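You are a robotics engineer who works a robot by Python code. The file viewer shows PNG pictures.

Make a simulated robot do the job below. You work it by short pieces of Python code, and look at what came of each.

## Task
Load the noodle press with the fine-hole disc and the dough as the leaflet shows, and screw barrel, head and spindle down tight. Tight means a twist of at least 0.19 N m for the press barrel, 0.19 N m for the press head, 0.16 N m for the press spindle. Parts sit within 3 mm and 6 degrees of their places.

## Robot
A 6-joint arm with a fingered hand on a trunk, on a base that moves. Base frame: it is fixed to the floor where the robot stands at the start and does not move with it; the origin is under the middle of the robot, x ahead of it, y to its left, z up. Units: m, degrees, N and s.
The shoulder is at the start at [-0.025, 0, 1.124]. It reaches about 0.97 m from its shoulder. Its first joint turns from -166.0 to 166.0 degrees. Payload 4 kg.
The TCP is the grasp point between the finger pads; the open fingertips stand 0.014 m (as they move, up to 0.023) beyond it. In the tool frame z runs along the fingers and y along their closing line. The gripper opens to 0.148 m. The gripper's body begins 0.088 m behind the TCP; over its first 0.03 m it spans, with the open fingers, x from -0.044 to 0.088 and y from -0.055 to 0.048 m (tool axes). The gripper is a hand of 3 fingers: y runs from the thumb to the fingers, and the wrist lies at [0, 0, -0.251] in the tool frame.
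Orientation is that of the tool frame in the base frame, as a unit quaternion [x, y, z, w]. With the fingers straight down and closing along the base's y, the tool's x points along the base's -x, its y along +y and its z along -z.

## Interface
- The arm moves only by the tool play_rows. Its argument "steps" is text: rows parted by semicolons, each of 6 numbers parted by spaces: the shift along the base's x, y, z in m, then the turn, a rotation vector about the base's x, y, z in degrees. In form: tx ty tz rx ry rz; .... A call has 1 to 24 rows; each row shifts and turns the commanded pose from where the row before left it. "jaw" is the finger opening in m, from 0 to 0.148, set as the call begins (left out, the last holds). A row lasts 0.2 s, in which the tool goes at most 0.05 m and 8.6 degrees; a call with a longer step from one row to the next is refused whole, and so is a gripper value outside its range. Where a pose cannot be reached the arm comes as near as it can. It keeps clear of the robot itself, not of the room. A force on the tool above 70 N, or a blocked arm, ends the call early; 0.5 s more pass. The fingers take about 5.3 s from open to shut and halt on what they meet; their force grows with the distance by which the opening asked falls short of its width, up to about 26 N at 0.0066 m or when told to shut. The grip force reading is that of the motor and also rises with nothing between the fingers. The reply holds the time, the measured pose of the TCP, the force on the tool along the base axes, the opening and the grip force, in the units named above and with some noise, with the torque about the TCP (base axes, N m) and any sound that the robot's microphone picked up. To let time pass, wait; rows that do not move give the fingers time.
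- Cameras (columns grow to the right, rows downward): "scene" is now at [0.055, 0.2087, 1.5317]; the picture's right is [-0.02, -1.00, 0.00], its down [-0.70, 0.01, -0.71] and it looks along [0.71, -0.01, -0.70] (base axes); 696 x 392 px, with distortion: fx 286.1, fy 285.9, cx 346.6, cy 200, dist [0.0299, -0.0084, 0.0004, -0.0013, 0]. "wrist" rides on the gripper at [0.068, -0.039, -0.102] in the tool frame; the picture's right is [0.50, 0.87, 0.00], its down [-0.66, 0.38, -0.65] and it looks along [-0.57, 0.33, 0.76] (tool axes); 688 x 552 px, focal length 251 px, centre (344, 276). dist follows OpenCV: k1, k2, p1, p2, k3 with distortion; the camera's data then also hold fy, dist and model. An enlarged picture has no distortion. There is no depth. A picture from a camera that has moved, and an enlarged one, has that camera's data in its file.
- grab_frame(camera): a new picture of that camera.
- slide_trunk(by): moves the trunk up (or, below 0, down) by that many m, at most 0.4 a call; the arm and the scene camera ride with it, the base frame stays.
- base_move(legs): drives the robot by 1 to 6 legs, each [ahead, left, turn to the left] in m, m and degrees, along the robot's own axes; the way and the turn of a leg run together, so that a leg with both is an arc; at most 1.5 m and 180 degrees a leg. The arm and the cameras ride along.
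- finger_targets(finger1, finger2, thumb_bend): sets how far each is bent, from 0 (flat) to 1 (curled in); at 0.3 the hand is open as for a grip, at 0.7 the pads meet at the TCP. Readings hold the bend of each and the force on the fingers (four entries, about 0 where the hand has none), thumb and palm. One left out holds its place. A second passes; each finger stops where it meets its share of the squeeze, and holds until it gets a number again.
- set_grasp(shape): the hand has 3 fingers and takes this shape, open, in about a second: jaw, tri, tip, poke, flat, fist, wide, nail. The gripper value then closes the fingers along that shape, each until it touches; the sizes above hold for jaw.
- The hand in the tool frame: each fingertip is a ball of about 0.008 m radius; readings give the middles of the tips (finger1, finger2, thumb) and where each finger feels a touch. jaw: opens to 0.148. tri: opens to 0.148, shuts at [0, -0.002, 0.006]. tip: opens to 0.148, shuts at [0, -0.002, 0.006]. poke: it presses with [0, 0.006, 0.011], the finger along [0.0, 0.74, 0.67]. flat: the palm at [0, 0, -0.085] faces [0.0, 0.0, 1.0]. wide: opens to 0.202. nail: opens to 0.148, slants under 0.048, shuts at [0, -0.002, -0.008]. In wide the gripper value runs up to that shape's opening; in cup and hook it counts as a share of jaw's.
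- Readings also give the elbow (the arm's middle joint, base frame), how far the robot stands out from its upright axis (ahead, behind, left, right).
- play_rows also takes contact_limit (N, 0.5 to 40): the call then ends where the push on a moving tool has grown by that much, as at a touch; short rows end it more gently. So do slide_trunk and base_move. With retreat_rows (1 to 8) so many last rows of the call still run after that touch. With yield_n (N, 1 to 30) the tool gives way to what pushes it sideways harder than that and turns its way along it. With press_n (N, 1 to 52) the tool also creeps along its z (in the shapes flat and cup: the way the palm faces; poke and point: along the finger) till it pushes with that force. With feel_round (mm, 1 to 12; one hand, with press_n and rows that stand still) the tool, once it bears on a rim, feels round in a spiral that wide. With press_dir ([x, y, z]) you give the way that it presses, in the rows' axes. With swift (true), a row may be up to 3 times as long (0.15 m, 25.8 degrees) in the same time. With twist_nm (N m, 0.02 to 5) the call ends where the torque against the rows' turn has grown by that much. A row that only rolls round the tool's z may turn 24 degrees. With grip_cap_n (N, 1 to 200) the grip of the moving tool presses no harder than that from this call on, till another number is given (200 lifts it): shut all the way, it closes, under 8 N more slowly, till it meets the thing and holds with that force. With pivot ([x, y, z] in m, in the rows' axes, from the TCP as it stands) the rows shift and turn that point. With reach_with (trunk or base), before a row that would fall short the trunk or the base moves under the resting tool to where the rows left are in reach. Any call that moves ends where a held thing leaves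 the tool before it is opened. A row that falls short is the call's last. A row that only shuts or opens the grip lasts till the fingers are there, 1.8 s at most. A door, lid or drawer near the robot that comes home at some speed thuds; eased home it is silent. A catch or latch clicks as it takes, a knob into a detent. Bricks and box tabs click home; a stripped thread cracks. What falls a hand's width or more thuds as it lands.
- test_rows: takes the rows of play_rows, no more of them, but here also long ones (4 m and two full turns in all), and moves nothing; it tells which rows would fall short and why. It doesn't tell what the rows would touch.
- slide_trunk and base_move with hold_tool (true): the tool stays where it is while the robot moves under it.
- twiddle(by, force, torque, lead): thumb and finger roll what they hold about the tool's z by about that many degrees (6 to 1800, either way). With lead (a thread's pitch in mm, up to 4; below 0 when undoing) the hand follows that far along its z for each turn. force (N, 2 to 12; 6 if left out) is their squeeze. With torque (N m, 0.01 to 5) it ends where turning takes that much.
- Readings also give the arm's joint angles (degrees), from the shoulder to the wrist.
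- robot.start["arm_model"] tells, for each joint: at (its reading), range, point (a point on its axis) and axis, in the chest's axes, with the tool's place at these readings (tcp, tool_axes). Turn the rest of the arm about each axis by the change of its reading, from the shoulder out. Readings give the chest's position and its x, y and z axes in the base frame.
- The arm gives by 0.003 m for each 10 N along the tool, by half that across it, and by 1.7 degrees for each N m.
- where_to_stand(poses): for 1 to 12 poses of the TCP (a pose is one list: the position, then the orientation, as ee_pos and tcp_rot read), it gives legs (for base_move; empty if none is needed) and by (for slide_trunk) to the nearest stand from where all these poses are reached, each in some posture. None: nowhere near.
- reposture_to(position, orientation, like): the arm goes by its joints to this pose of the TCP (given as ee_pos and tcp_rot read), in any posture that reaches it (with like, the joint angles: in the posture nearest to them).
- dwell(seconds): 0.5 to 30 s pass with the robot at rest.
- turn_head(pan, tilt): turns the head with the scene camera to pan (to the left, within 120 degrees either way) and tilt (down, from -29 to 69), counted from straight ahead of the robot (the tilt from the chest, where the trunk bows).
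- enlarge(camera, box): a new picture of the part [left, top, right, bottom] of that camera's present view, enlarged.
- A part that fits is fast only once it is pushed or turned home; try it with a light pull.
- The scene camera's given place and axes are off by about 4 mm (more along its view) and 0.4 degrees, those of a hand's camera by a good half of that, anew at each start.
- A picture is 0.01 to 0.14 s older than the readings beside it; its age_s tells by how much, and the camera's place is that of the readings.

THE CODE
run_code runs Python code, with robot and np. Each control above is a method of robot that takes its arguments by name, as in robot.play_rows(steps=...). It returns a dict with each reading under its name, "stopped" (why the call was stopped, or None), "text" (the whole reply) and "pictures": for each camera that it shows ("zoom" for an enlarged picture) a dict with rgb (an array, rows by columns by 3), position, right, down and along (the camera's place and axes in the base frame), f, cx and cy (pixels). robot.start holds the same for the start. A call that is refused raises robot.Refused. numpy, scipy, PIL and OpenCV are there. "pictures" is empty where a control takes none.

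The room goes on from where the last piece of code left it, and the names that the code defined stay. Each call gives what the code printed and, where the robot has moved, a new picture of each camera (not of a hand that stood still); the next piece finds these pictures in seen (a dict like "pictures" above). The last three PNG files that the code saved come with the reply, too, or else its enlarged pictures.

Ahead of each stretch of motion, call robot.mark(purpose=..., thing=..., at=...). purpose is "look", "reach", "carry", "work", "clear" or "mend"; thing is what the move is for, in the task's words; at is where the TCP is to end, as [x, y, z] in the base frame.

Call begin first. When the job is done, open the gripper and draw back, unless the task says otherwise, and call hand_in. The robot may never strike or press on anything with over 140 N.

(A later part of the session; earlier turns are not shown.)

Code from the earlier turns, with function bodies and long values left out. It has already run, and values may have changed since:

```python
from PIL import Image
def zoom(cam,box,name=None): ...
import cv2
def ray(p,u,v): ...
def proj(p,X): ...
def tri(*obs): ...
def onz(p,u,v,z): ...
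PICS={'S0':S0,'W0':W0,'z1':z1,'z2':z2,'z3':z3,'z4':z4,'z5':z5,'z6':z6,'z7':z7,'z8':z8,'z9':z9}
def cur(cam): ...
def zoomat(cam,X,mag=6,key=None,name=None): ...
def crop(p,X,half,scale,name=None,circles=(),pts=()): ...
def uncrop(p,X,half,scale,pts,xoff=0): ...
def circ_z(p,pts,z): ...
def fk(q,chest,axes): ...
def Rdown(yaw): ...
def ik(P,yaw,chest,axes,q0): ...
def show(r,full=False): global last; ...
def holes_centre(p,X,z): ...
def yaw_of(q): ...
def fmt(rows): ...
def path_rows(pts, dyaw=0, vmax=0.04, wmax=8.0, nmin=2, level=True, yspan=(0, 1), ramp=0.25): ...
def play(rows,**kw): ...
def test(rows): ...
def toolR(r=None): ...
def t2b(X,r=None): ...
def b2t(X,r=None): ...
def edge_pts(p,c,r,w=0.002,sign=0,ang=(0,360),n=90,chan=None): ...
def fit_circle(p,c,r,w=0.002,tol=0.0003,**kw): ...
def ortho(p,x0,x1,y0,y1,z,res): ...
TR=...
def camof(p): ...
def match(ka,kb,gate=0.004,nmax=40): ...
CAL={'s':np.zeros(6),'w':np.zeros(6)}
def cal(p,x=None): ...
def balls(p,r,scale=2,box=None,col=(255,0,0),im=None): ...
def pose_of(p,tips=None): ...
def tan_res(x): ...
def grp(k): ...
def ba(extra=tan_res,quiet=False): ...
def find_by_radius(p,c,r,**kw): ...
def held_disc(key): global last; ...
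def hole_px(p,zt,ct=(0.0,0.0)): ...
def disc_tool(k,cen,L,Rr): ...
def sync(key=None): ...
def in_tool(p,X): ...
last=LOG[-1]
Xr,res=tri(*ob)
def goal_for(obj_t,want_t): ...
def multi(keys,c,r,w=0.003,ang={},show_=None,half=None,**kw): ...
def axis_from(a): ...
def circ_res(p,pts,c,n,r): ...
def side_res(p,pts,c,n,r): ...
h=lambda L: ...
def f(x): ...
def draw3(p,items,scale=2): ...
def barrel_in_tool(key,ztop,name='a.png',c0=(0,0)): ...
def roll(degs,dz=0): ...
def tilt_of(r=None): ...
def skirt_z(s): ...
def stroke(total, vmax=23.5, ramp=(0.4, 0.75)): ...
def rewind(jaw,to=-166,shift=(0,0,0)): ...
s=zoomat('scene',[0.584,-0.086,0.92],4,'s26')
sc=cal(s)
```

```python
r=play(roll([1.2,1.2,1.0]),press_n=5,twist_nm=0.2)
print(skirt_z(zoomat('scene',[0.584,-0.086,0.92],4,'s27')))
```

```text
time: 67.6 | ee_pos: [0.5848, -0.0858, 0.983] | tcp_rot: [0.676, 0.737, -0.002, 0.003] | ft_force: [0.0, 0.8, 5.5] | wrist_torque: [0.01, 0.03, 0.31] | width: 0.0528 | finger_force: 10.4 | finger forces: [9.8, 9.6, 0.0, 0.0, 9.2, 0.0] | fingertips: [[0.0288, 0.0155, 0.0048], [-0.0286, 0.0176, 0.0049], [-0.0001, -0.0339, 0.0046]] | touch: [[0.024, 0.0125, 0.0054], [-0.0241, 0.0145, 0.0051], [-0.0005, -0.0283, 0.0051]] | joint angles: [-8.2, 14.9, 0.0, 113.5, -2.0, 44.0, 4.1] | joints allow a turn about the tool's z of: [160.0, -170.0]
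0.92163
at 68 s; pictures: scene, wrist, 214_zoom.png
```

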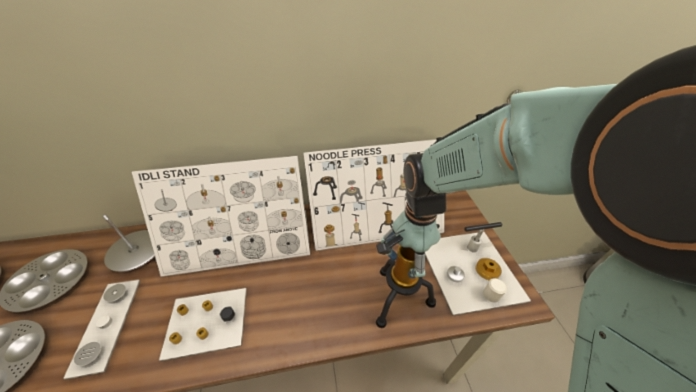

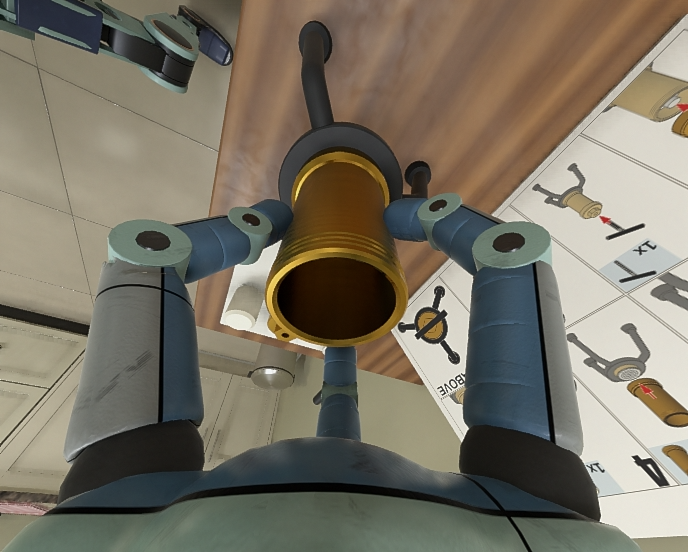

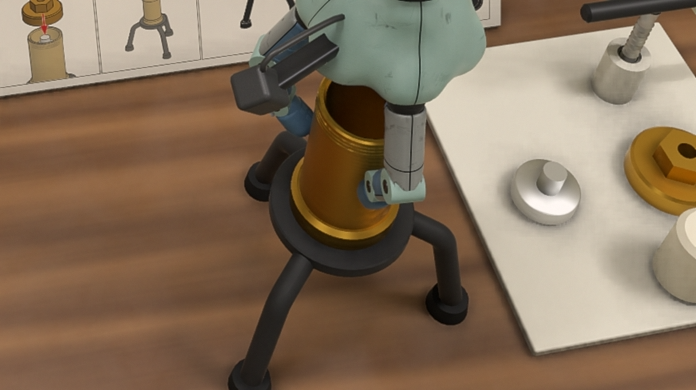

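```python
s=zoomat('scene',[0.62,-0.31,0.83],6,'s27_parts');zoomat('scene',[0.74,-0.34,0.86],6,'s27_sp')
Image.fromarray(cv2.resize(s['rgb'],None,fx=2,fy=2,interpolation=cv2.INTER_CUBIC)).save('a.png')
Image.fromarray(np.hstack([PICS['w22_parts']['rgb'],PICS['w10_pist']['rgb']])).save('b.png')
Image.fromarray(np.hstack([PICS['w24_sp']['rgb'],cv2.resize(PICS['s27_sp']['rgb'],(985,552),interpolation=cv2.INTER_CUBIC)])).save('c.png')
print('dough top',tri((cal('s1_parts'),460,264),(cal('s10_parts'),409,285),(cal('z5'),131,174)))
print('piston top',tri((cal('s1_parts'),270,208),(cal('s10_parts'),247,223)))
print('head top',tri((cal('s1_parts'),391.5,191),(cal('s10_parts'),380.5,202),(cal('z5'),149,291)))
```

```text
dough top (array([ 0.5858, -0.3384,  0.8562]), [0.0005, 0.0002, 0.0002])
piston top (array([ 0.6442, -0.2537,  0.8405]), [0.0002, 0.0002])
head top (array([ 0.6612, -0.3557,  0.837 ]), [0.0002, 0.0003, 0.0005])
at 68 s; pictures: a.png, b.png, c.png
```

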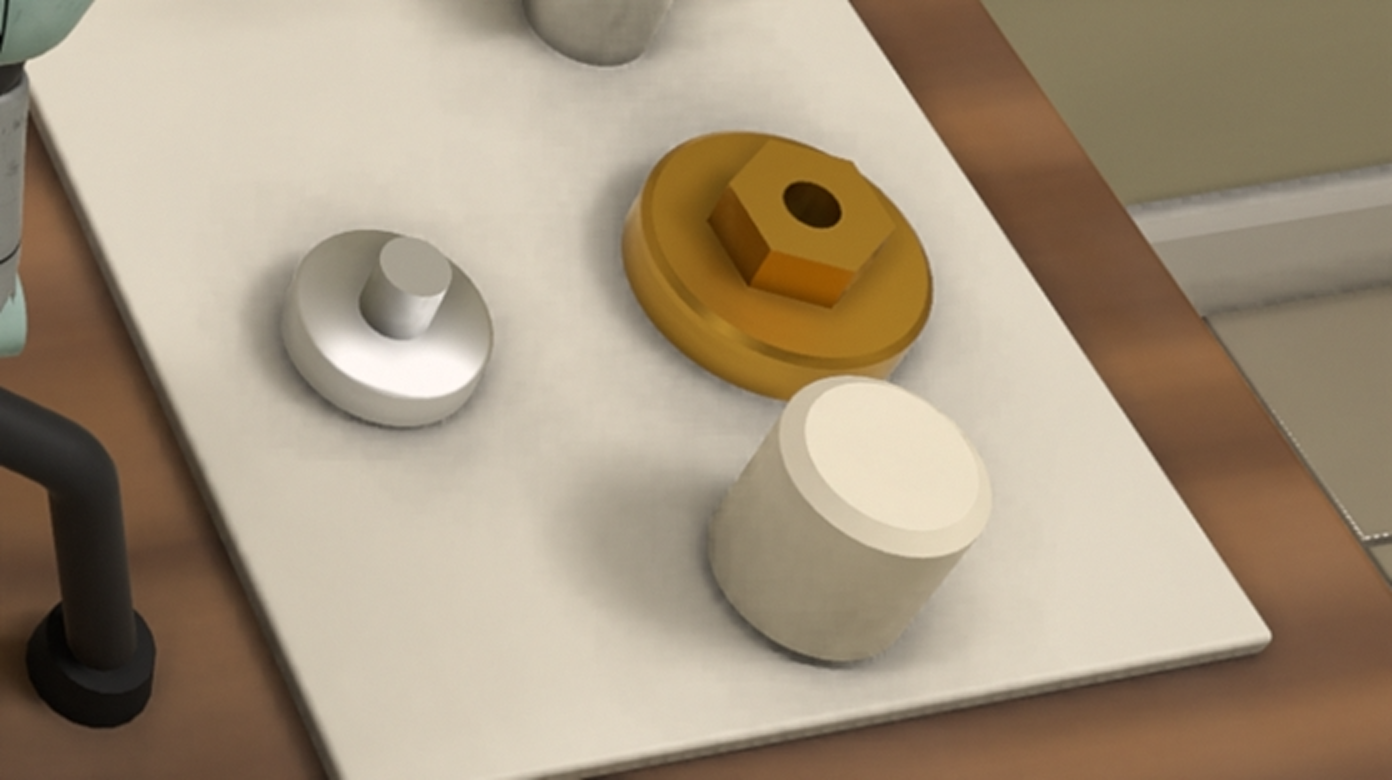

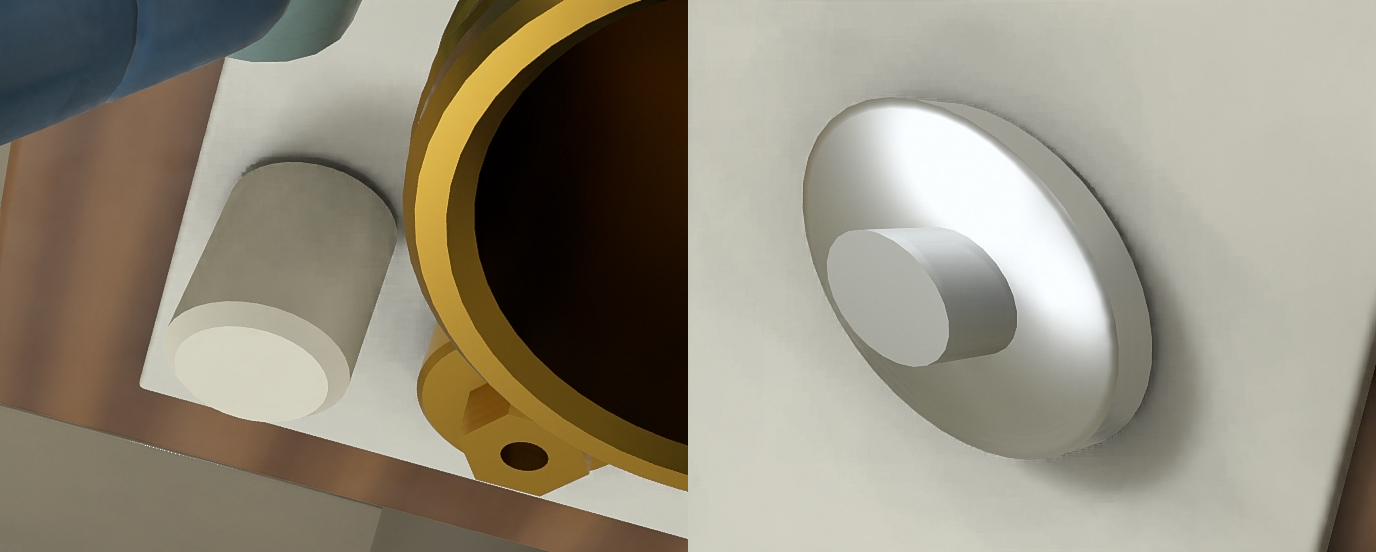

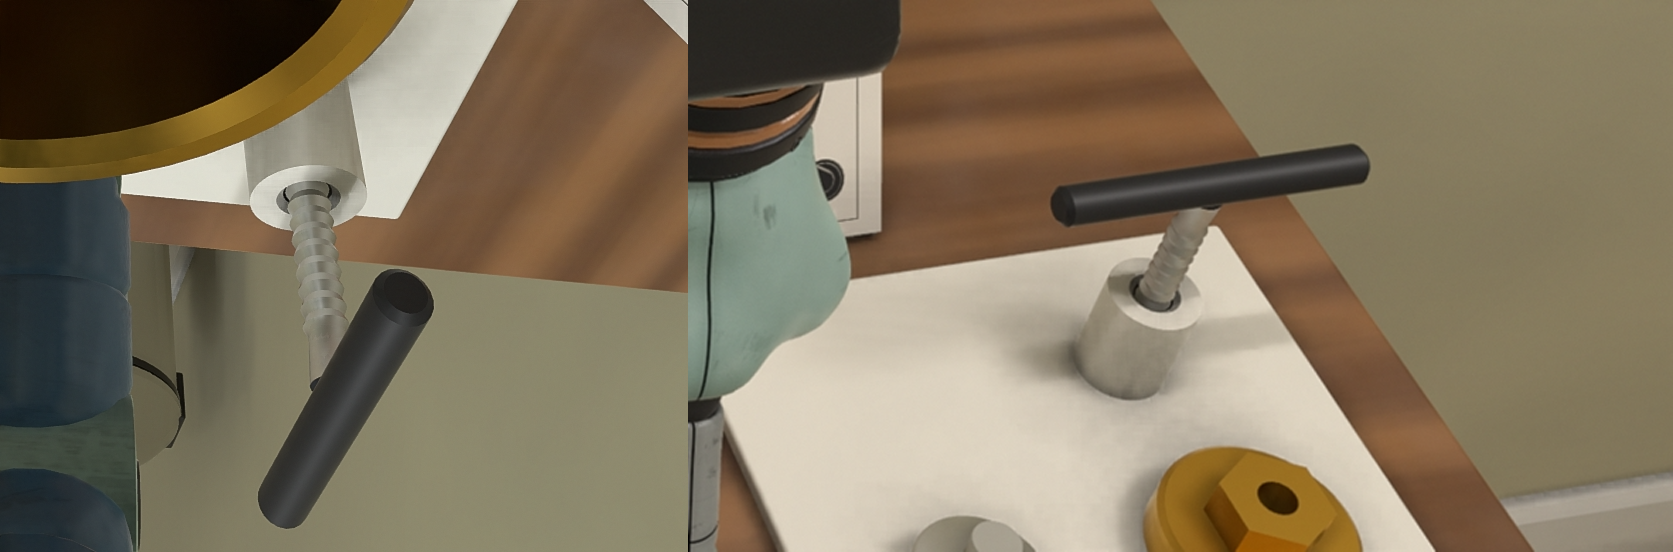

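```python
sp=cal('s27_parts')
DT,res=tri((cal('s1_parts'),460,264),(sp,*h([(892,455)])[0]),(cal('z5'),131,174),(cal('w22_parts'),251,375));print('dough top',DT,res)
print(' flat',circ_z(sp,h([(805,430),(860,378),(979,483),(925,531)]),DT[2]),circ_z(cal('w22_parts'),[(174,362),(235,326),(328,386),(270,422)],DT[2]))
print(' outer',circ_z(sp,h([(779,440),(830,525),(920,558),(992,495)]),DT[2]-0.004),circ_z(cal('w22_parts'),[(166,340),(235,301),(351,372),(320,325)],DT[2]-0.004))
PT,res=tri((cal('s1_parts'),270,208),(sp,*h([(415,266)])[0]),(cal('w10_pist'),888-688,299));print('piston top',PT,res)
print(' knob',circ_z(cal('w10_pist'),[(827-688,275),(865-688,230),(949-688,325),(915-688,366)],PT[2]))
for zz in (0.82,0.823,0.826):print(' knob foot',circ_z(cal('w10_pist'),[(945-688,229),(990-688,255),(1017-688,315),(1005-688,346)],zz))
for zz in (0.816,0.819,0.822):print(' plate',circ_z(cal('w10_pist'),[(803-688,195),(890-688,97),(1116-688,365),(1030-688,459)],zz))
for zz in (0.805,0.808):print(' plate foot',circ_z(cal('w10_pist'),[(980-688,110),(1090-688,190),(1153-688,345),(1130-688,420)],zz))
HT,res=tri((cal('s1_parts'),391.5,191),(sp,*h([(812,204)])[0]),(cal('z5'),149,291),(cal('w22_parts'),524,456));print('head top',HT,res)
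hx=np.array([onz(sp,u,v,HT[2]) for u,v in h([(729,186),(770,140),(852,161),(896,226),(856,272),(771,251)])]);d=hx-hx.mean(0)
print(' hex',hx.mean(0),np.linalg.norm(d,axis=1),np.degrees(np.arctan2(d[:,1],d[:,0])))
print(' hole',circ_z(sp,h([(782,198),(806,180),(841,210),(818,228)]),HT[2]))
for zz in (0.818,0.821,0.824):print(' cap',circ_z(sp,h([(638,215),(700,325),(820,370),(933,285),(740,132)]),zz))
for zz in (0.821,0.824):print(' hexfoot',[onz(sp,u,v,zz) for u,v in h([(710,219),(752,287),(833,307)])],hx[[0,5,4]])
k=390/552;ss=cal('s27_sp')
E1,res=tri((ss,(1062-688)*k,206*k),(cal('w24_sp'),405,292),(cal('s1_parts'),292,58));print('bar end 1',E1,res)
E2,res=tri((ss,(1360-688)*k,163*k),(cal('w24_sp'),284,505),(cal('s1_parts'),423,41));print('bar end 2',E2,res,np.linalg.norm(E1-E2),(E1+E2)/2)
print('holder top',tri((ss,(1156-688)*k,294*k),(cal('w24_sp'),308,198),(cal('s1_parts'),310,103),(cal('z5'),197,440)))
print('barrel top now',r['ee_pos'][2],0.92163+0.091+0.002)
```

```text
dough top [ 0.581  -0.332   0.8642] [0.0021, 0.0005, 0.0005, 0.002]
 flat (array([ 0.5819, -0.3326,  0.8642]), np.float64(0.01774), 0.00028) (array([ 0.5815, -0.3354,  0.8642]), np.float64(0.01755), 0.0)
 outer (array([ 0.5811, -0.3322,  0.8602]), np.float64(0.02147), 0.00013) (array([ 0.5819, -0.3345,  0.8602]), np.float64(0.02129), 0.00025)
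piston top [ 0.6461 -0.2566  0.8378] [0.0003, 0.0004, 0.0006]
 knob (array([ 0.646 , -0.2571,  0.8378]), np.float64(0.00816), 4e-05)
 knob foot (array([ 0.645 , -0.2561,  0.82  ]), np.float64(0.00782), 2e-05)
 knob foot (array([ 0.6438, -0.2549,  0.823 ]), np.float64(0.00772), 2e-05)
 knob foot (array([ 0.6425, -0.2536,  0.826 ]), np.float64(0.00763), 2e-05)
 plate (array([ 0.6466, -0.2578,  0.816 ]), np.float64(0.02319), 0.00011)
 plate (array([ 0.6454, -0.2565,  0.819 ]), np.float64(0.02292), 0.00011)
 plate (array([ 0.6441, -0.2552,  0.822 ]), np.float64(0.02264), 0.0001)
 plate foot (array([ 0.6458, -0.2568,  0.805 ]), np.float64(0.02298), 0.0)
 plate foot (array([ 0.6446, -0.2555,  0.808 ]), np.float64(0.02272), 0.0)
head top [ 0.6571 -0.3514  0.843 ] [0.002, 0.0004, 0.0007, 0.0019]
 hex [ 0.6571 -0.3517  0.843 ] [0.0184 0.0185 0.0185 0.0184 0.0183 0.0186] [  71.944     9.7543  -49.6727 -108.8758 -169.4892  130.2099]
 hole (array([ 0.6575, -0.3517,  0.843 ]), np.float64(0.00658), 4e-05)
 cap (array([ 0.6611, -0.3551,  0.818 ]), np.float64(0.03339), 0.00042)
 cap (array([ 0.6593, -0.3533,  0.821 ]), np.float64(0.03325), 0.00041)
 cap (array([ 0.6574, -0.3516,  0.824 ]), np.float64(0.03311), 0.00041)
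 hexfoot [array([ 0.6679, -0.3388,  0.821 ]), array([ 0.6491, -0.342 ,  0.821 ]), array([ 0.6433, -0.3591,  0.821 ])] [[ 0.6628 -0.3341  0.843 ]
 [ 0.6451 -0.3375  0.843 ]
 [ 0.6391 -0.355   0.843 ]]
 hexfoot [array([ 0.666 , -0.3371,  0.824 ]), array([ 0.6473, -0.3403,  0.824 ]), array([ 0.6415, -0.3574,  0.824 ])] [[ 0.6628 -0.3341  0.843 ]
 [ 0.6451 -0.3375  0.843 ]
 [ 0.6391 -0.355   0.843 ]]
bar end 1 [ 0.7276 -0.282   0.9107] [0.0006, 0.0017, 0.0021]
bar end 2 [ 0.7431 -0.3873  0.912 ] [0.0007, 0.0017, 0.002] 0.10647013486199164 [ 0.7354 -0.3347  0.9114]
holder top (array([ 0.7355, -0.3353,  0.8516]), [0.0003, 0.0023, 0.0019, 0.0008])
barrel top now 0.983 1.01463
at 68 s; pictures: none, as the robot has not moved
```

```python
AX=np.array([0.5837,-0.0867])
robot.mark(purpose='clear',thing='press barrel',at=[0.584,-0.087,1.05])
r=play([[0]*6],jaw=0.066)
z=zoom('wrist',[170,95,514,371]);PICS['w28']=z
for zz in (-0.028,-0.030,-0.032):
    ca,r1,sd,n=fit_circle(cal(z),t2b([0,0,zz],pose_of(z)),0.0235,w=0.003,sign=1,ang=(yaw_of(r['tcp_rot'])-80,yaw_of(r['tcp_rot'])+140));print(in_tool(z,ca),r1,n,t2b(in_tool(z,ca)))
p0=np.array(last['ee_pos']);G=np.array([0.584,-0.336,0.897])
robot.mark(purpose='reach',thing='dough',at=[0.584,-0.336,0.856])
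rows=path_rows([[p0[0],p0[1],1.015],[p0[0],p0[1],1.075],[G[0],G[1],1.03],G],dyaw=25,vmax=0.033,yspan=(0.15,0.9),ramp=0.3)
print((p0+np.cumsum(rows[:,:3],0)).round(3))
r=play(rows)
z=zoomat('wrist',[0.584,-0.336,0.85],3,'w29','a.png');PICS['W29']=cur('wrist')
```

```text
time: 69.0 | ee_pos: [0.5848, -0.0857, 0.983] | tcp_rot: [0.676, 0.737, -0.002, 0.003] | ft_force: [0.4, 0.3, -0.4] | mean force: [-0.19, 0.02, 1.1] | wrist_torque: [-0.03, 0.0, 0.03] | width: 0.0659 | finger_force: 0.2 | finger forces: [0.0, 0.0, 0.1, 0.0, 0.1, 0.1] | fingertips: [[0.0346, 0.0197, 0.0062], [-0.035, 0.0196, 0.0062], [0.0, -0.0409, 0.0065]] | joint angles: [-8.2, 14.8, 0.0, 113.5, -2.0, 44.0, 4.1] | joints allow a turn about the tool's z of: [160.0, -170.0]
[-0.004   0.0009 -0.028 ] 0.0244 89 [ 0.586  -0.0894  1.011 ]
[-0.002  -0.0001 -0.03  ] 0.02371 88 [ 0.5849 -0.0875  1.013 ]
[-0.0001 -0.0011 -0.032 ] 0.02302 88 [ 0.5837 -0.0857  1.015 ]
[[ 0.585 -0.086  0.986]
 [ 0.585 -0.086  0.994]
 [ 0.585 -0.086  1.008]
 [ 0.585 -0.086  1.027]
 [ 0.585 -0.087  1.051]
 [ 0.585 -0.115  1.062]
 [ 0.585 -0.146  1.061]
 [ 0.585 -0.177  1.058]
 [ 0.584 -0.208  1.053]
 [ 0.584 -0.238  1.046]
 [ 0.584 -0.267  1.034]
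 [ 0.584 -0.293  1.015]
 [ 0.584 -0.313  0.991]
 [ 0.584 -0.326  0.965]
 [ 0.584 -0.332  0.941]
 [ 0.584 -0.335  0.922]
 [ 0.584 -0.336  0.908]
 [ 0.584 -0.336  0.9  ]
 [ 0.584 -0.336  0.897]]
time: 73.1 | ee_pos: [0.5822, -0.3358, 0.8941] | tcp_rot: [0.506, 0.863, 0.0, -0.001] | ft_force: [0.0, -0.4, -0.1] | wrist_torque: [0.0, 0.02, -0.01] | width: 0.066 | finger_force: 0.1 | finger forces: [0.0, 0.0, 0.0, 0.0, 0.0, 0.0] | fingertips: [[0.0357, 0.0192, 0.0055], [-0.035, 0.0196, 0.0062], [0.0, -0.0409, 0.0065]] | joint angles: [23.7, 28.9, 0.0, 108.5, 5.4, 35.7, -57.6] | joints allow a turn about the tool's z of: [230.0, -110.0]
at 73 s; pictures: scene, wrist, a.png
```

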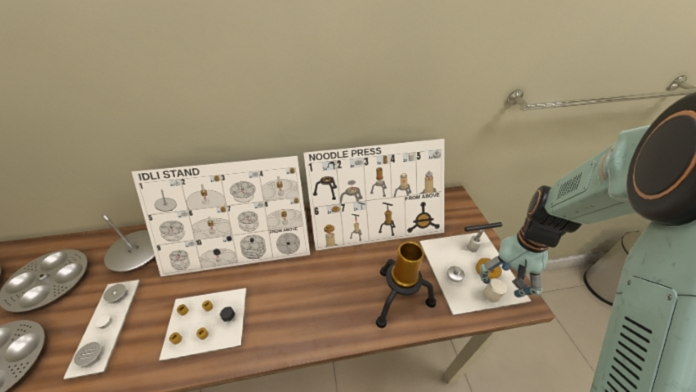

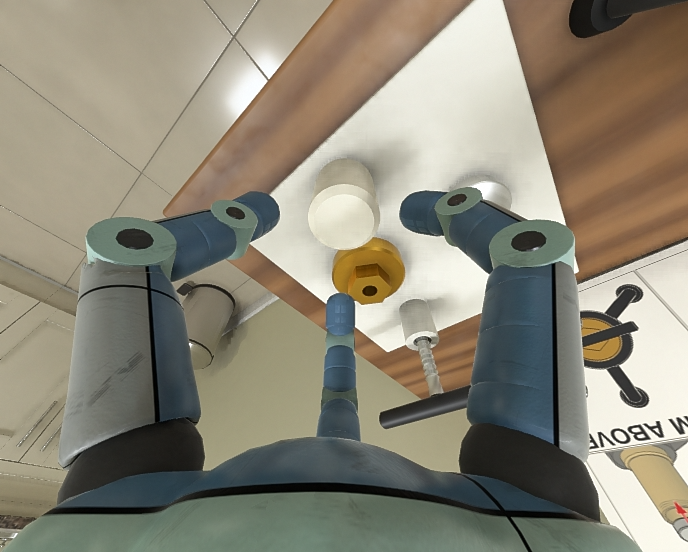

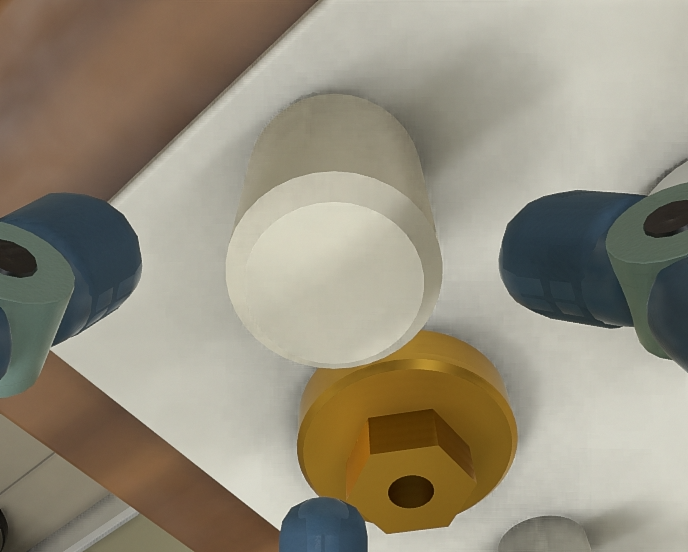

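```python
PICS['w29_head']=zoom('wrist',[312,225,427,317]);PICS['w29_sp']=zoom('wrist',[340,290,520,434]);zoomat('scene',[0.584,-0.087,0.97],6,'s29_barrel');zoomat('scene',[0.60,-0.32,0.86],5,'s29_hand')
pc=cal('w29')
for zz in (0.856,0.86,0.864):
    c1=fit_circle(pc,onz(pc,334,286,zz),0.0177,w=0.002,sign=-1);print(c1,in_tool(PICS['w29'],c1[0]), circ_z(pc,[(226,268),(334,171),(443,268),(260,198),(410,198)],zz-0.004))
uv=proj(pc,c1[0])[0]
TR['dough']=[('s1_parts',460,264),('s27_parts',*h([(892,455)])[0]),('z5',131,174),('w22_parts',251,375),('w29',*uv),('s10_parts',409,285)]
TR['headtop']=[('z3',477,154),('z5',149,291),('s1_parts',391.5,191),('s27_parts',*h([(812,204)])[0]),('w22_parts',524,456),('w29',411,492),('s10_parts',380.5,202)]
TR['piston']=[('s1_parts',270,208),('s27_parts',*h([(415,266)])[0]),('w10_pist',200,299)]
TR['ring']=[(k,*proj(cal(k),fit_circle(cal(k),Xr,0.021,ang=ang)[0])[0]) for k,ang in [('w10_ringz',(140,300)),('s10_ringz',(0,270)),('s1_ring',(0,360)),('w0_ring',(0,360))]]
TR['rmatFR']=[('z3',608,269),('s1_parts',563,327),('s27_parts',635,317),('w22_parts',140,386),('s10_parts',533,348)]
CAL0={k:v.copy() for k,v in CAL.items()}
XS=ba()
Image.fromarray(np.hstack([PICS['w29_head']['rgb'],PICS['w29_sp']['rgb']])).save('a.png')
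Image.fromarray(balls(cal('s29_hand'),last,2)).save('b.png')
```

```text
(array([ 0.5862, -0.338 ,  0.856 ]), 0.01859, 9e-05, 80) [-0.0024  0.0033  0.0405] (array([ 0.5862, -0.3377,  0.852 ]), np.float64(0.02277), 4e-05)
(array([ 0.5843, -0.3369,  0.86  ]), 0.01805, 9e-05, 80) [-0.0005  0.0022  0.0365] (array([ 0.5843, -0.3366,  0.856 ]), np.float64(0.02214), 3e-05)
(array([ 0.5825, -0.3357,  0.864 ]), 0.01752, 8e-05, 55) [0.0015 0.0012 0.0325] (array([ 0.5825, -0.3355,  0.86  ]), np.float64(0.0215), 3e-05)
{'s': array([ 3.1306,  1.0029, -7.8866, -0.0372, -0.0123, -0.1567]), 'w': array([ 2.1518,  1.9868,  5.7857,  0.1317, -0.079 , -0.3569])} rms 0.2987736798108703 
sd [1.0746 1.5401 0.8501 0.1115 0.0714 0.0548 0.2387 0.2976 0.3781 0.0774
 0.0743 0.0589]
extra [-1.5578 -1.8234 -0.0985 -1.5735  1.4801  1.9671  0.5208  0.9858  1.529
  1.4951  0.6831]
[[-0.27 -0.17  0.23 -0.01 -0.01  0.01]
 [ 0.17 -0.02 -0.16 -0.01  0.01 -0.  ]
 [-0.07  0.07  0.01  0.01  0.   -0.01]
 [ 0.11  0.03 -0.07  0.01 -0.    0.  ]
 [-0.4  -0.07  0.63 -0.01 -0.01  0.04]
 [ 0.18 -0.82 -0.08 -0.02 -0.01 -0.04]
 [ 0.26 -0.05 -0.19 -0.    0.   -0.01]
 [-0.38  0.5  -0.18  0.01  0.    0.  ]
 [-0.25 -0.06  0.08 -0.    0.   -0.  ]
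 [ 0.66  0.6  -0.28  0.02 -0.01  0.02]]
matBL [0.59  0.507 0.808] [0.6 0.4 0.5 0.1]
matBR [0.6175 0.3305 0.807 ] [0.7 0.4 0.6]
matFL [0.444  0.4848 0.8067] [0.2 0.2 0.3]
stripBR [0.6522 0.6317 0.8061] [0.6 1.1 1.1 0.6]
stripBL [0.6395 0.7086 0.8079] [0.4 0.2 0.2]
star [0.607  0.6645 0.8234] [0.  0.3 0.3 0.2]
disc [0.5327 0.6531 0.8241] [0.1 0.3 0.2 0.1 0.3]
rmatFL [ 0.5306 -0.2167  0.8089] [1.1 1.1 0.5]
headtop [ 0.6586 -0.355   0.842 ] [0.8 0.2 0.1 0.2 0.1 0.  0.4]
rmatFR [ 0.5657 -0.4344  0.8084] [0.4 0.1 0.8 0.3 0.9]
rmatBL [ 0.7673 -0.1819  0.8083] [0.4 0.4]
dough [ 0.582  -0.3353  0.8635] [0.4 0.2 0.4 0.2 0.2 0.9]
piston [ 0.6435 -0.2556  0.843 ] [0.2 0.2 0.1]
ring [ 0.5827 -0.0871  0.9194] [0.1 0.1 0.1 0.1]
at 73 s; pictures: a.png, b.png
```

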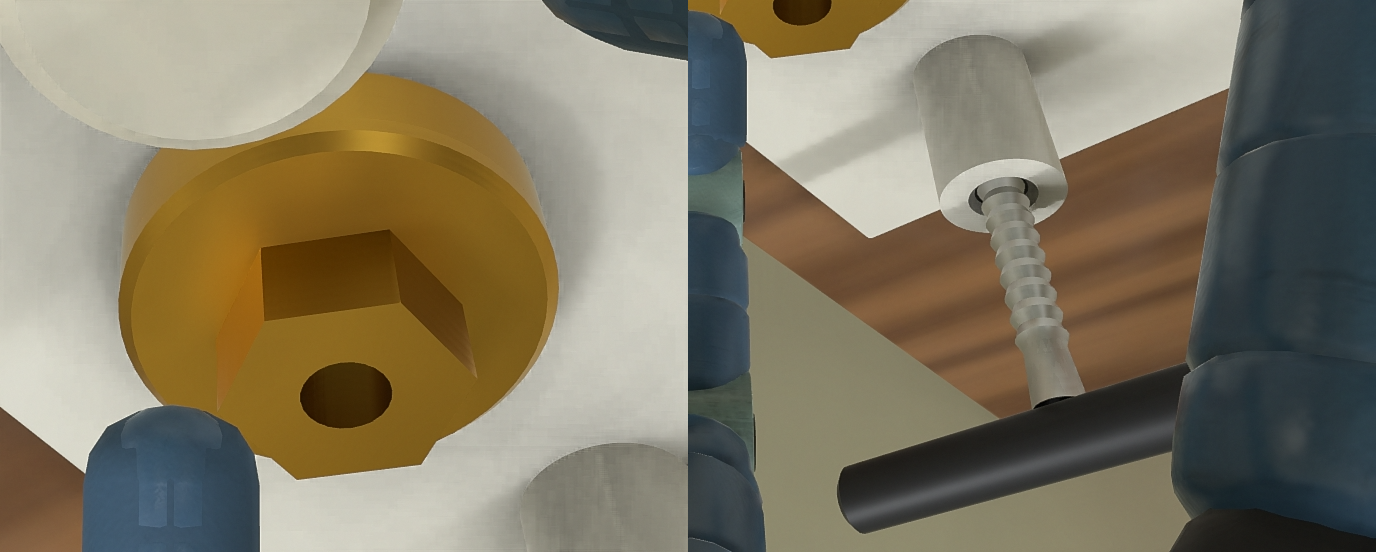

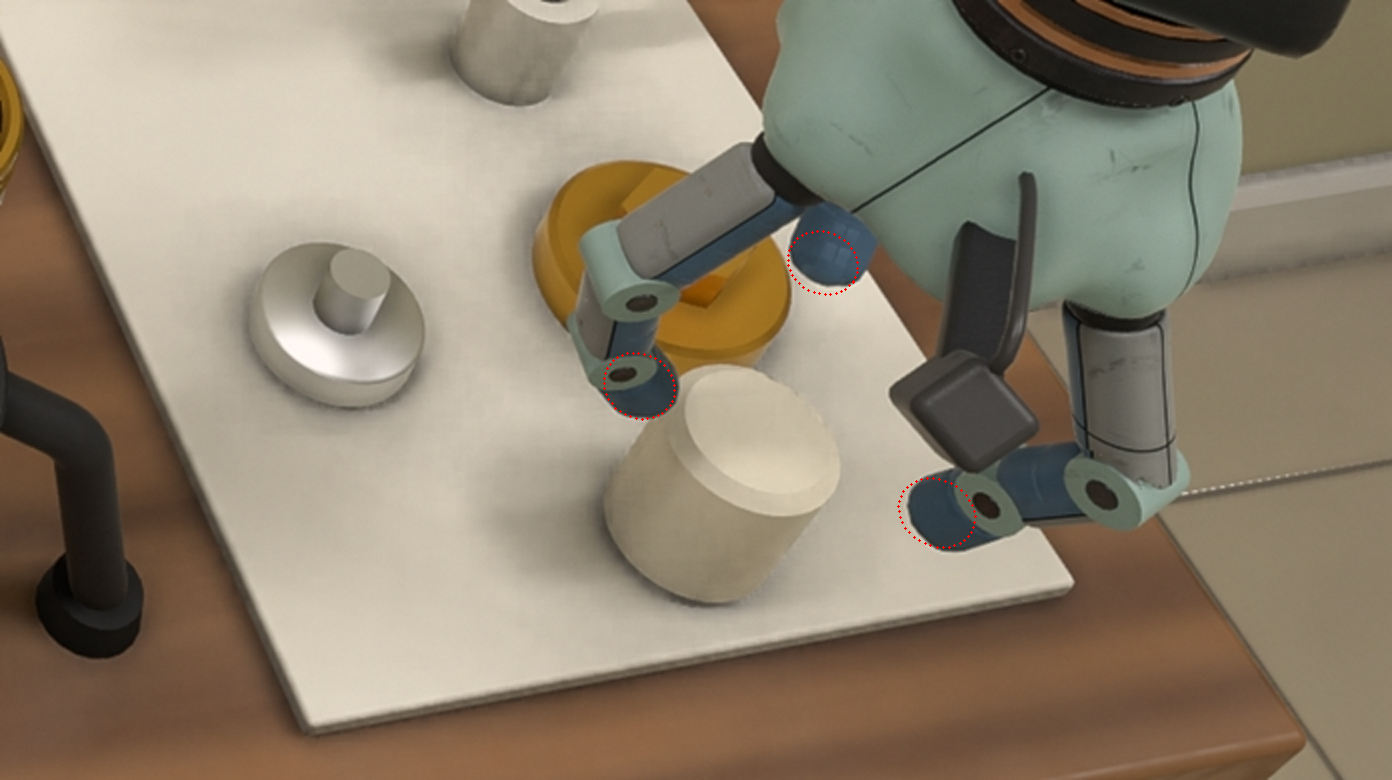

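```python
z=PICS['w9'];c,sd,n=find_by_radius(cal(z),t2b([0.0003,-0.0002,0.003],pose_of(z)),0.0245,w=0.002,ang=(-45,125));print('grip centre seen at',in_tool(z,c))
pc=cal('w29');c,sd,n=find_by_radius(pc,onz(pc,334,286,0.8635),0.01755,w=0.002,sign=-1);dt=in_tool(PICS['w29'],c);print(c,dt)
G=goal_for(dt,[0,0,-0.005]);robot.mark(purpose='reach',thing='dough',at=G.tolist())
r=play(path_rows([G+[0,0,0.02],G],vmax=0.013),jaw=0.055)
def dough_in_tool(key,zt=-0.005):
    z=zoom('wrist',[225,150,455,334]);PICS[key]=z;pc=cal(z);ps=pose_of(z)
    c,sd,n=find_by_radius(pc,t2b([0,0,zt],ps),0.01755,w=0.0025,sign=-1);t=in_tool(z,c);print('dough top',t,sd,n)
    crop(pc,(344,276),276,1.8,'a.png',circles=[(c,0.01755),(c-[0,0,0.051],0.0215)]);return t
dough_in_tool('w30');
```

```text
grip centre seen at [ 0.0001 -0.0001  0.0036]
[ 0.5823 -0.3357  0.864 ] [0.0016 0.0011 0.0325]
time: 74.3 | ee_pos: [0.584, -0.3343, 0.8588] | tcp_rot: [0.506, 0.863, 0.0, -0.001] | ft_force: [0.4, -0.3, 0.2] | wrist_torque: [-0.01, 0.0, 0.01] | width: 0.0562 | finger_force: 0.2 | finger forces: [0.1, 0.0, 0.1, 0.1, 0.0, 0.1] | fingertips: [[0.0305, 0.0166, 0.0047], [-0.0297, 0.0169, 0.0059], [0.0005, -0.0347, 0.0058]] | joint angles: [23.3, 33.2, 0.0, 108.5, 6.0, 31.5, -57.9] | joints allow a turn about the tool's z of: [230.0, -110.0]
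dough top [ 0.0009 -0.0005 -0.0043] 0.00012 71
at 74 s; pictures: scene, wrist, a.png
```

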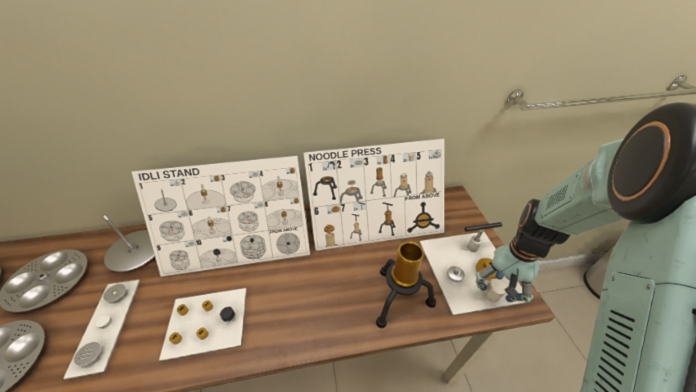

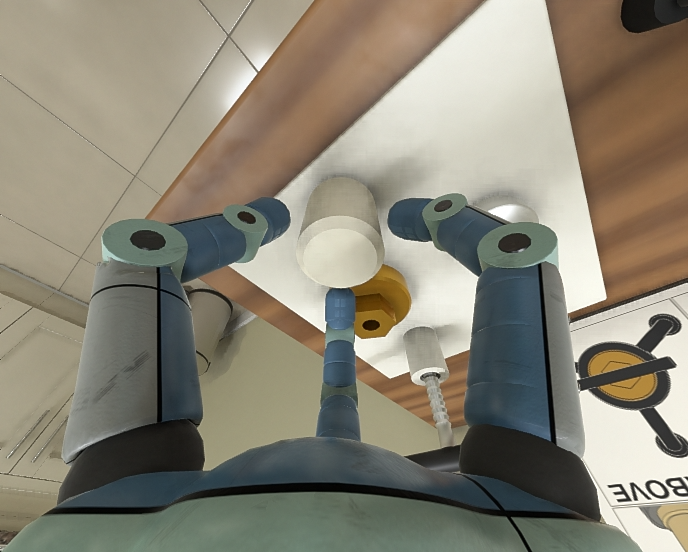

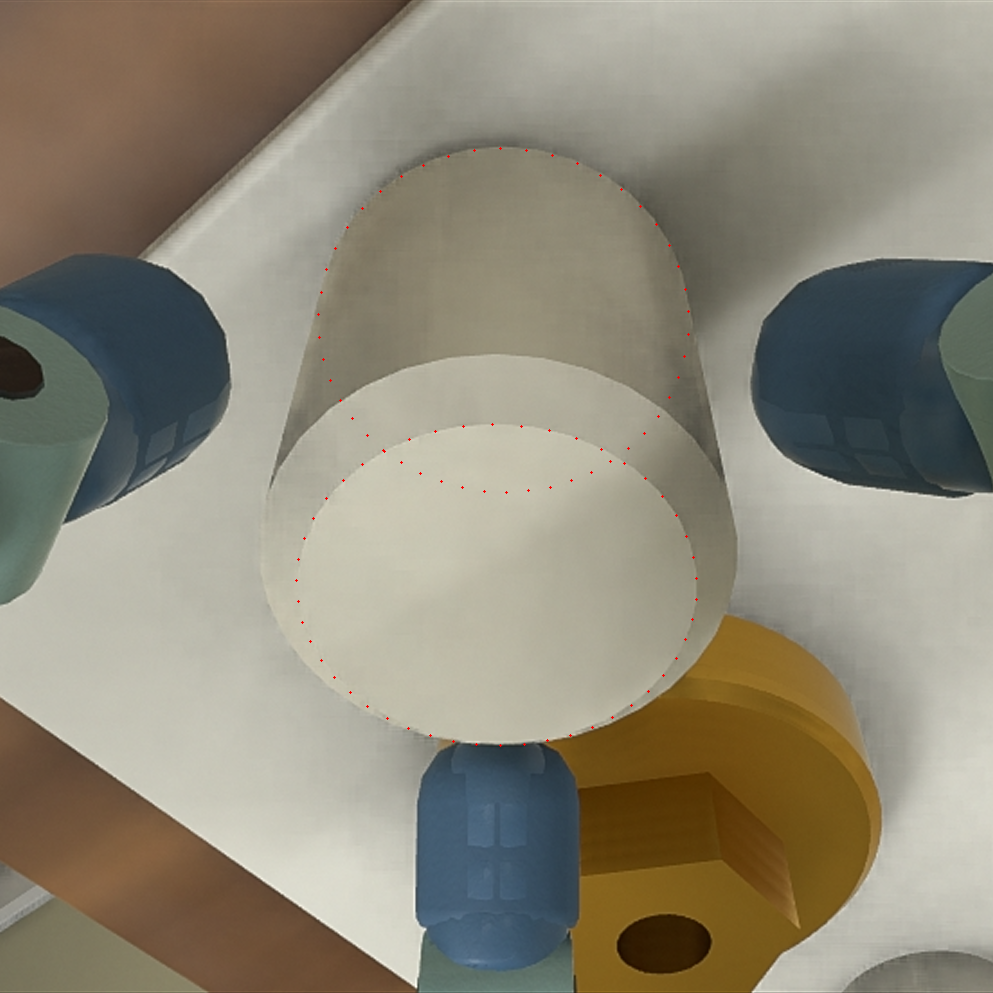

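```python
d=toolR()@np.array([0.0006,-0.0003,0])
r=play([[d[0],d[1],0,0,0,0],[0]*6],jaw=0,grip_cap_n=6)
t=dough_in_tool('w31')
assert 'touch' in r and min(r['finger forces'][i] for i in (0,1,4))>0.5
robot.mark(purpose='carry',thing='dough',at=[0.584,-0.0867,1.031])
p0=np.array(last['ee_pos']);G=np.array([0.584,-0.0867,1.088])
rows=path_rows([p0+[0,0,0.06],[p0[0],p0[1]+0.03,1.115],[G[0],G[1]-0.01,1.112],G],dyaw=35,vmax=0.034,yspan=(0.1,0.95),ramp=0.3)
print((p0+np.cumsum(rows[:,:3],0)).round(3))
r=play(rows)
t=dough_in_tool('w32')
def bore_in_tool(key,zt,ang=(110,310),name='b.png',box=[225,120,455,304]):
    z=zoom('wrist',box);PICS[key]=z;pc=cal(z);ps=pose_of(z);y=yaw_of(ps['tcp_rot'])
    c0=t2b([0,0,zt],ps);crop(pc,(344,276),276,2,name,circles=[(c0,0.0275),(c0,0.0235)]);return z
bore_in_tool('w32b',r['ee_pos'][2]-1.0135)
s=zoomat('scene',[0.584,-0.087,1.02],6,'s32');crop(cal(s),[0.584,-0.087,1.03],130,3.5,'c.png');
```

```text
time: 76.0 | ee_pos: [0.5826, -0.3358, 0.8578] | tcp_rot: [0.506, 0.863, 0.001, 0.0] | ft_force: [-0.5, -1.2, -0.1] | wrist_torque: [0.0, 0.0, -0.02] | width: 0.0403 | finger_force: 5.9 | finger forces: [3.8, 4.3, 0.0, 0.0, 4.0, 0.0] | fingertips: [[0.0236, 0.0133, 0.0052], [-0.0227, 0.0134, 0.0072], [-0.0001, -0.0277, 0.0048]] | touch: [[0.019, 0.011, 0.005], [-0.0185, 0.0099, 0.0068], [-0.0001, -0.0213, 0.0049]] | joint angles: [23.3, 33.3, 0.0, 108.7, 6.0, 31.2, -57.9] | joints allow a turn about the tool's z of: [230.0, -110.0]
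dough top [ 0.0006  0.0003 -0.0053] 9e-05 73
[[ 0.583 -0.336  0.861]
 [ 0.583 -0.336  0.87 ]
 [ 0.583 -0.335  0.885]
 [ 0.583 -0.334  0.905]
 [ 0.583 -0.332  0.932]
 [ 0.583 -0.328  0.965]
 [ 0.583 -0.323  0.998]
 [ 0.583 -0.318  1.032]
 [ 0.583 -0.306  1.063]
 [ 0.583 -0.284  1.089]
 [ 0.583 -0.255  1.106]
 [ 0.583 -0.221  1.113]
 [ 0.583 -0.187  1.113]
 [ 0.584 -0.155  1.111]
 [ 0.584 -0.128  1.108]
 [ 0.584 -0.108  1.103]
 [ 0.584 -0.095  1.097]
 [ 0.584 -0.088  1.091]
 [ 0.584 -0.087  1.088]]
time: 80.1 | ee_pos: [0.5828, -0.085, 1.0872] | tcp_rot: [0.22, 0.976, -0.001, -0.001] | ft_force: [0.7, 0.6, -0.5] | wrist_torque: [-0.04, 0.0, -0.01] | width: 0.041 | finger_force: 5.9 | finger forces: [4.2, 4.7, 0.0, 0.0, 4.7, 0.0] | fingertips: [[0.0236, 0.0133, 0.0052], [-0.0229, 0.0132, 0.0062], [-0.0001, -0.0277, 0.0048]] | touch: [[0.0196, 0.0106, 0.0048], [-0.0181, 0.0094, 0.006], [0.0002, -0.0211, 0.0044]] | joint angles: [-8.4, 6.3, 0.0, 106.1, -1.3, 60.1, -56.1] | joints allow a turn about the tool's z of: [220.0, -110.0]
dough top [ 0.0004  0.0003 -0.0052] 0.00012 66
at 80 s; pictures: scene, wrist, a.png, b.png, c.png
```

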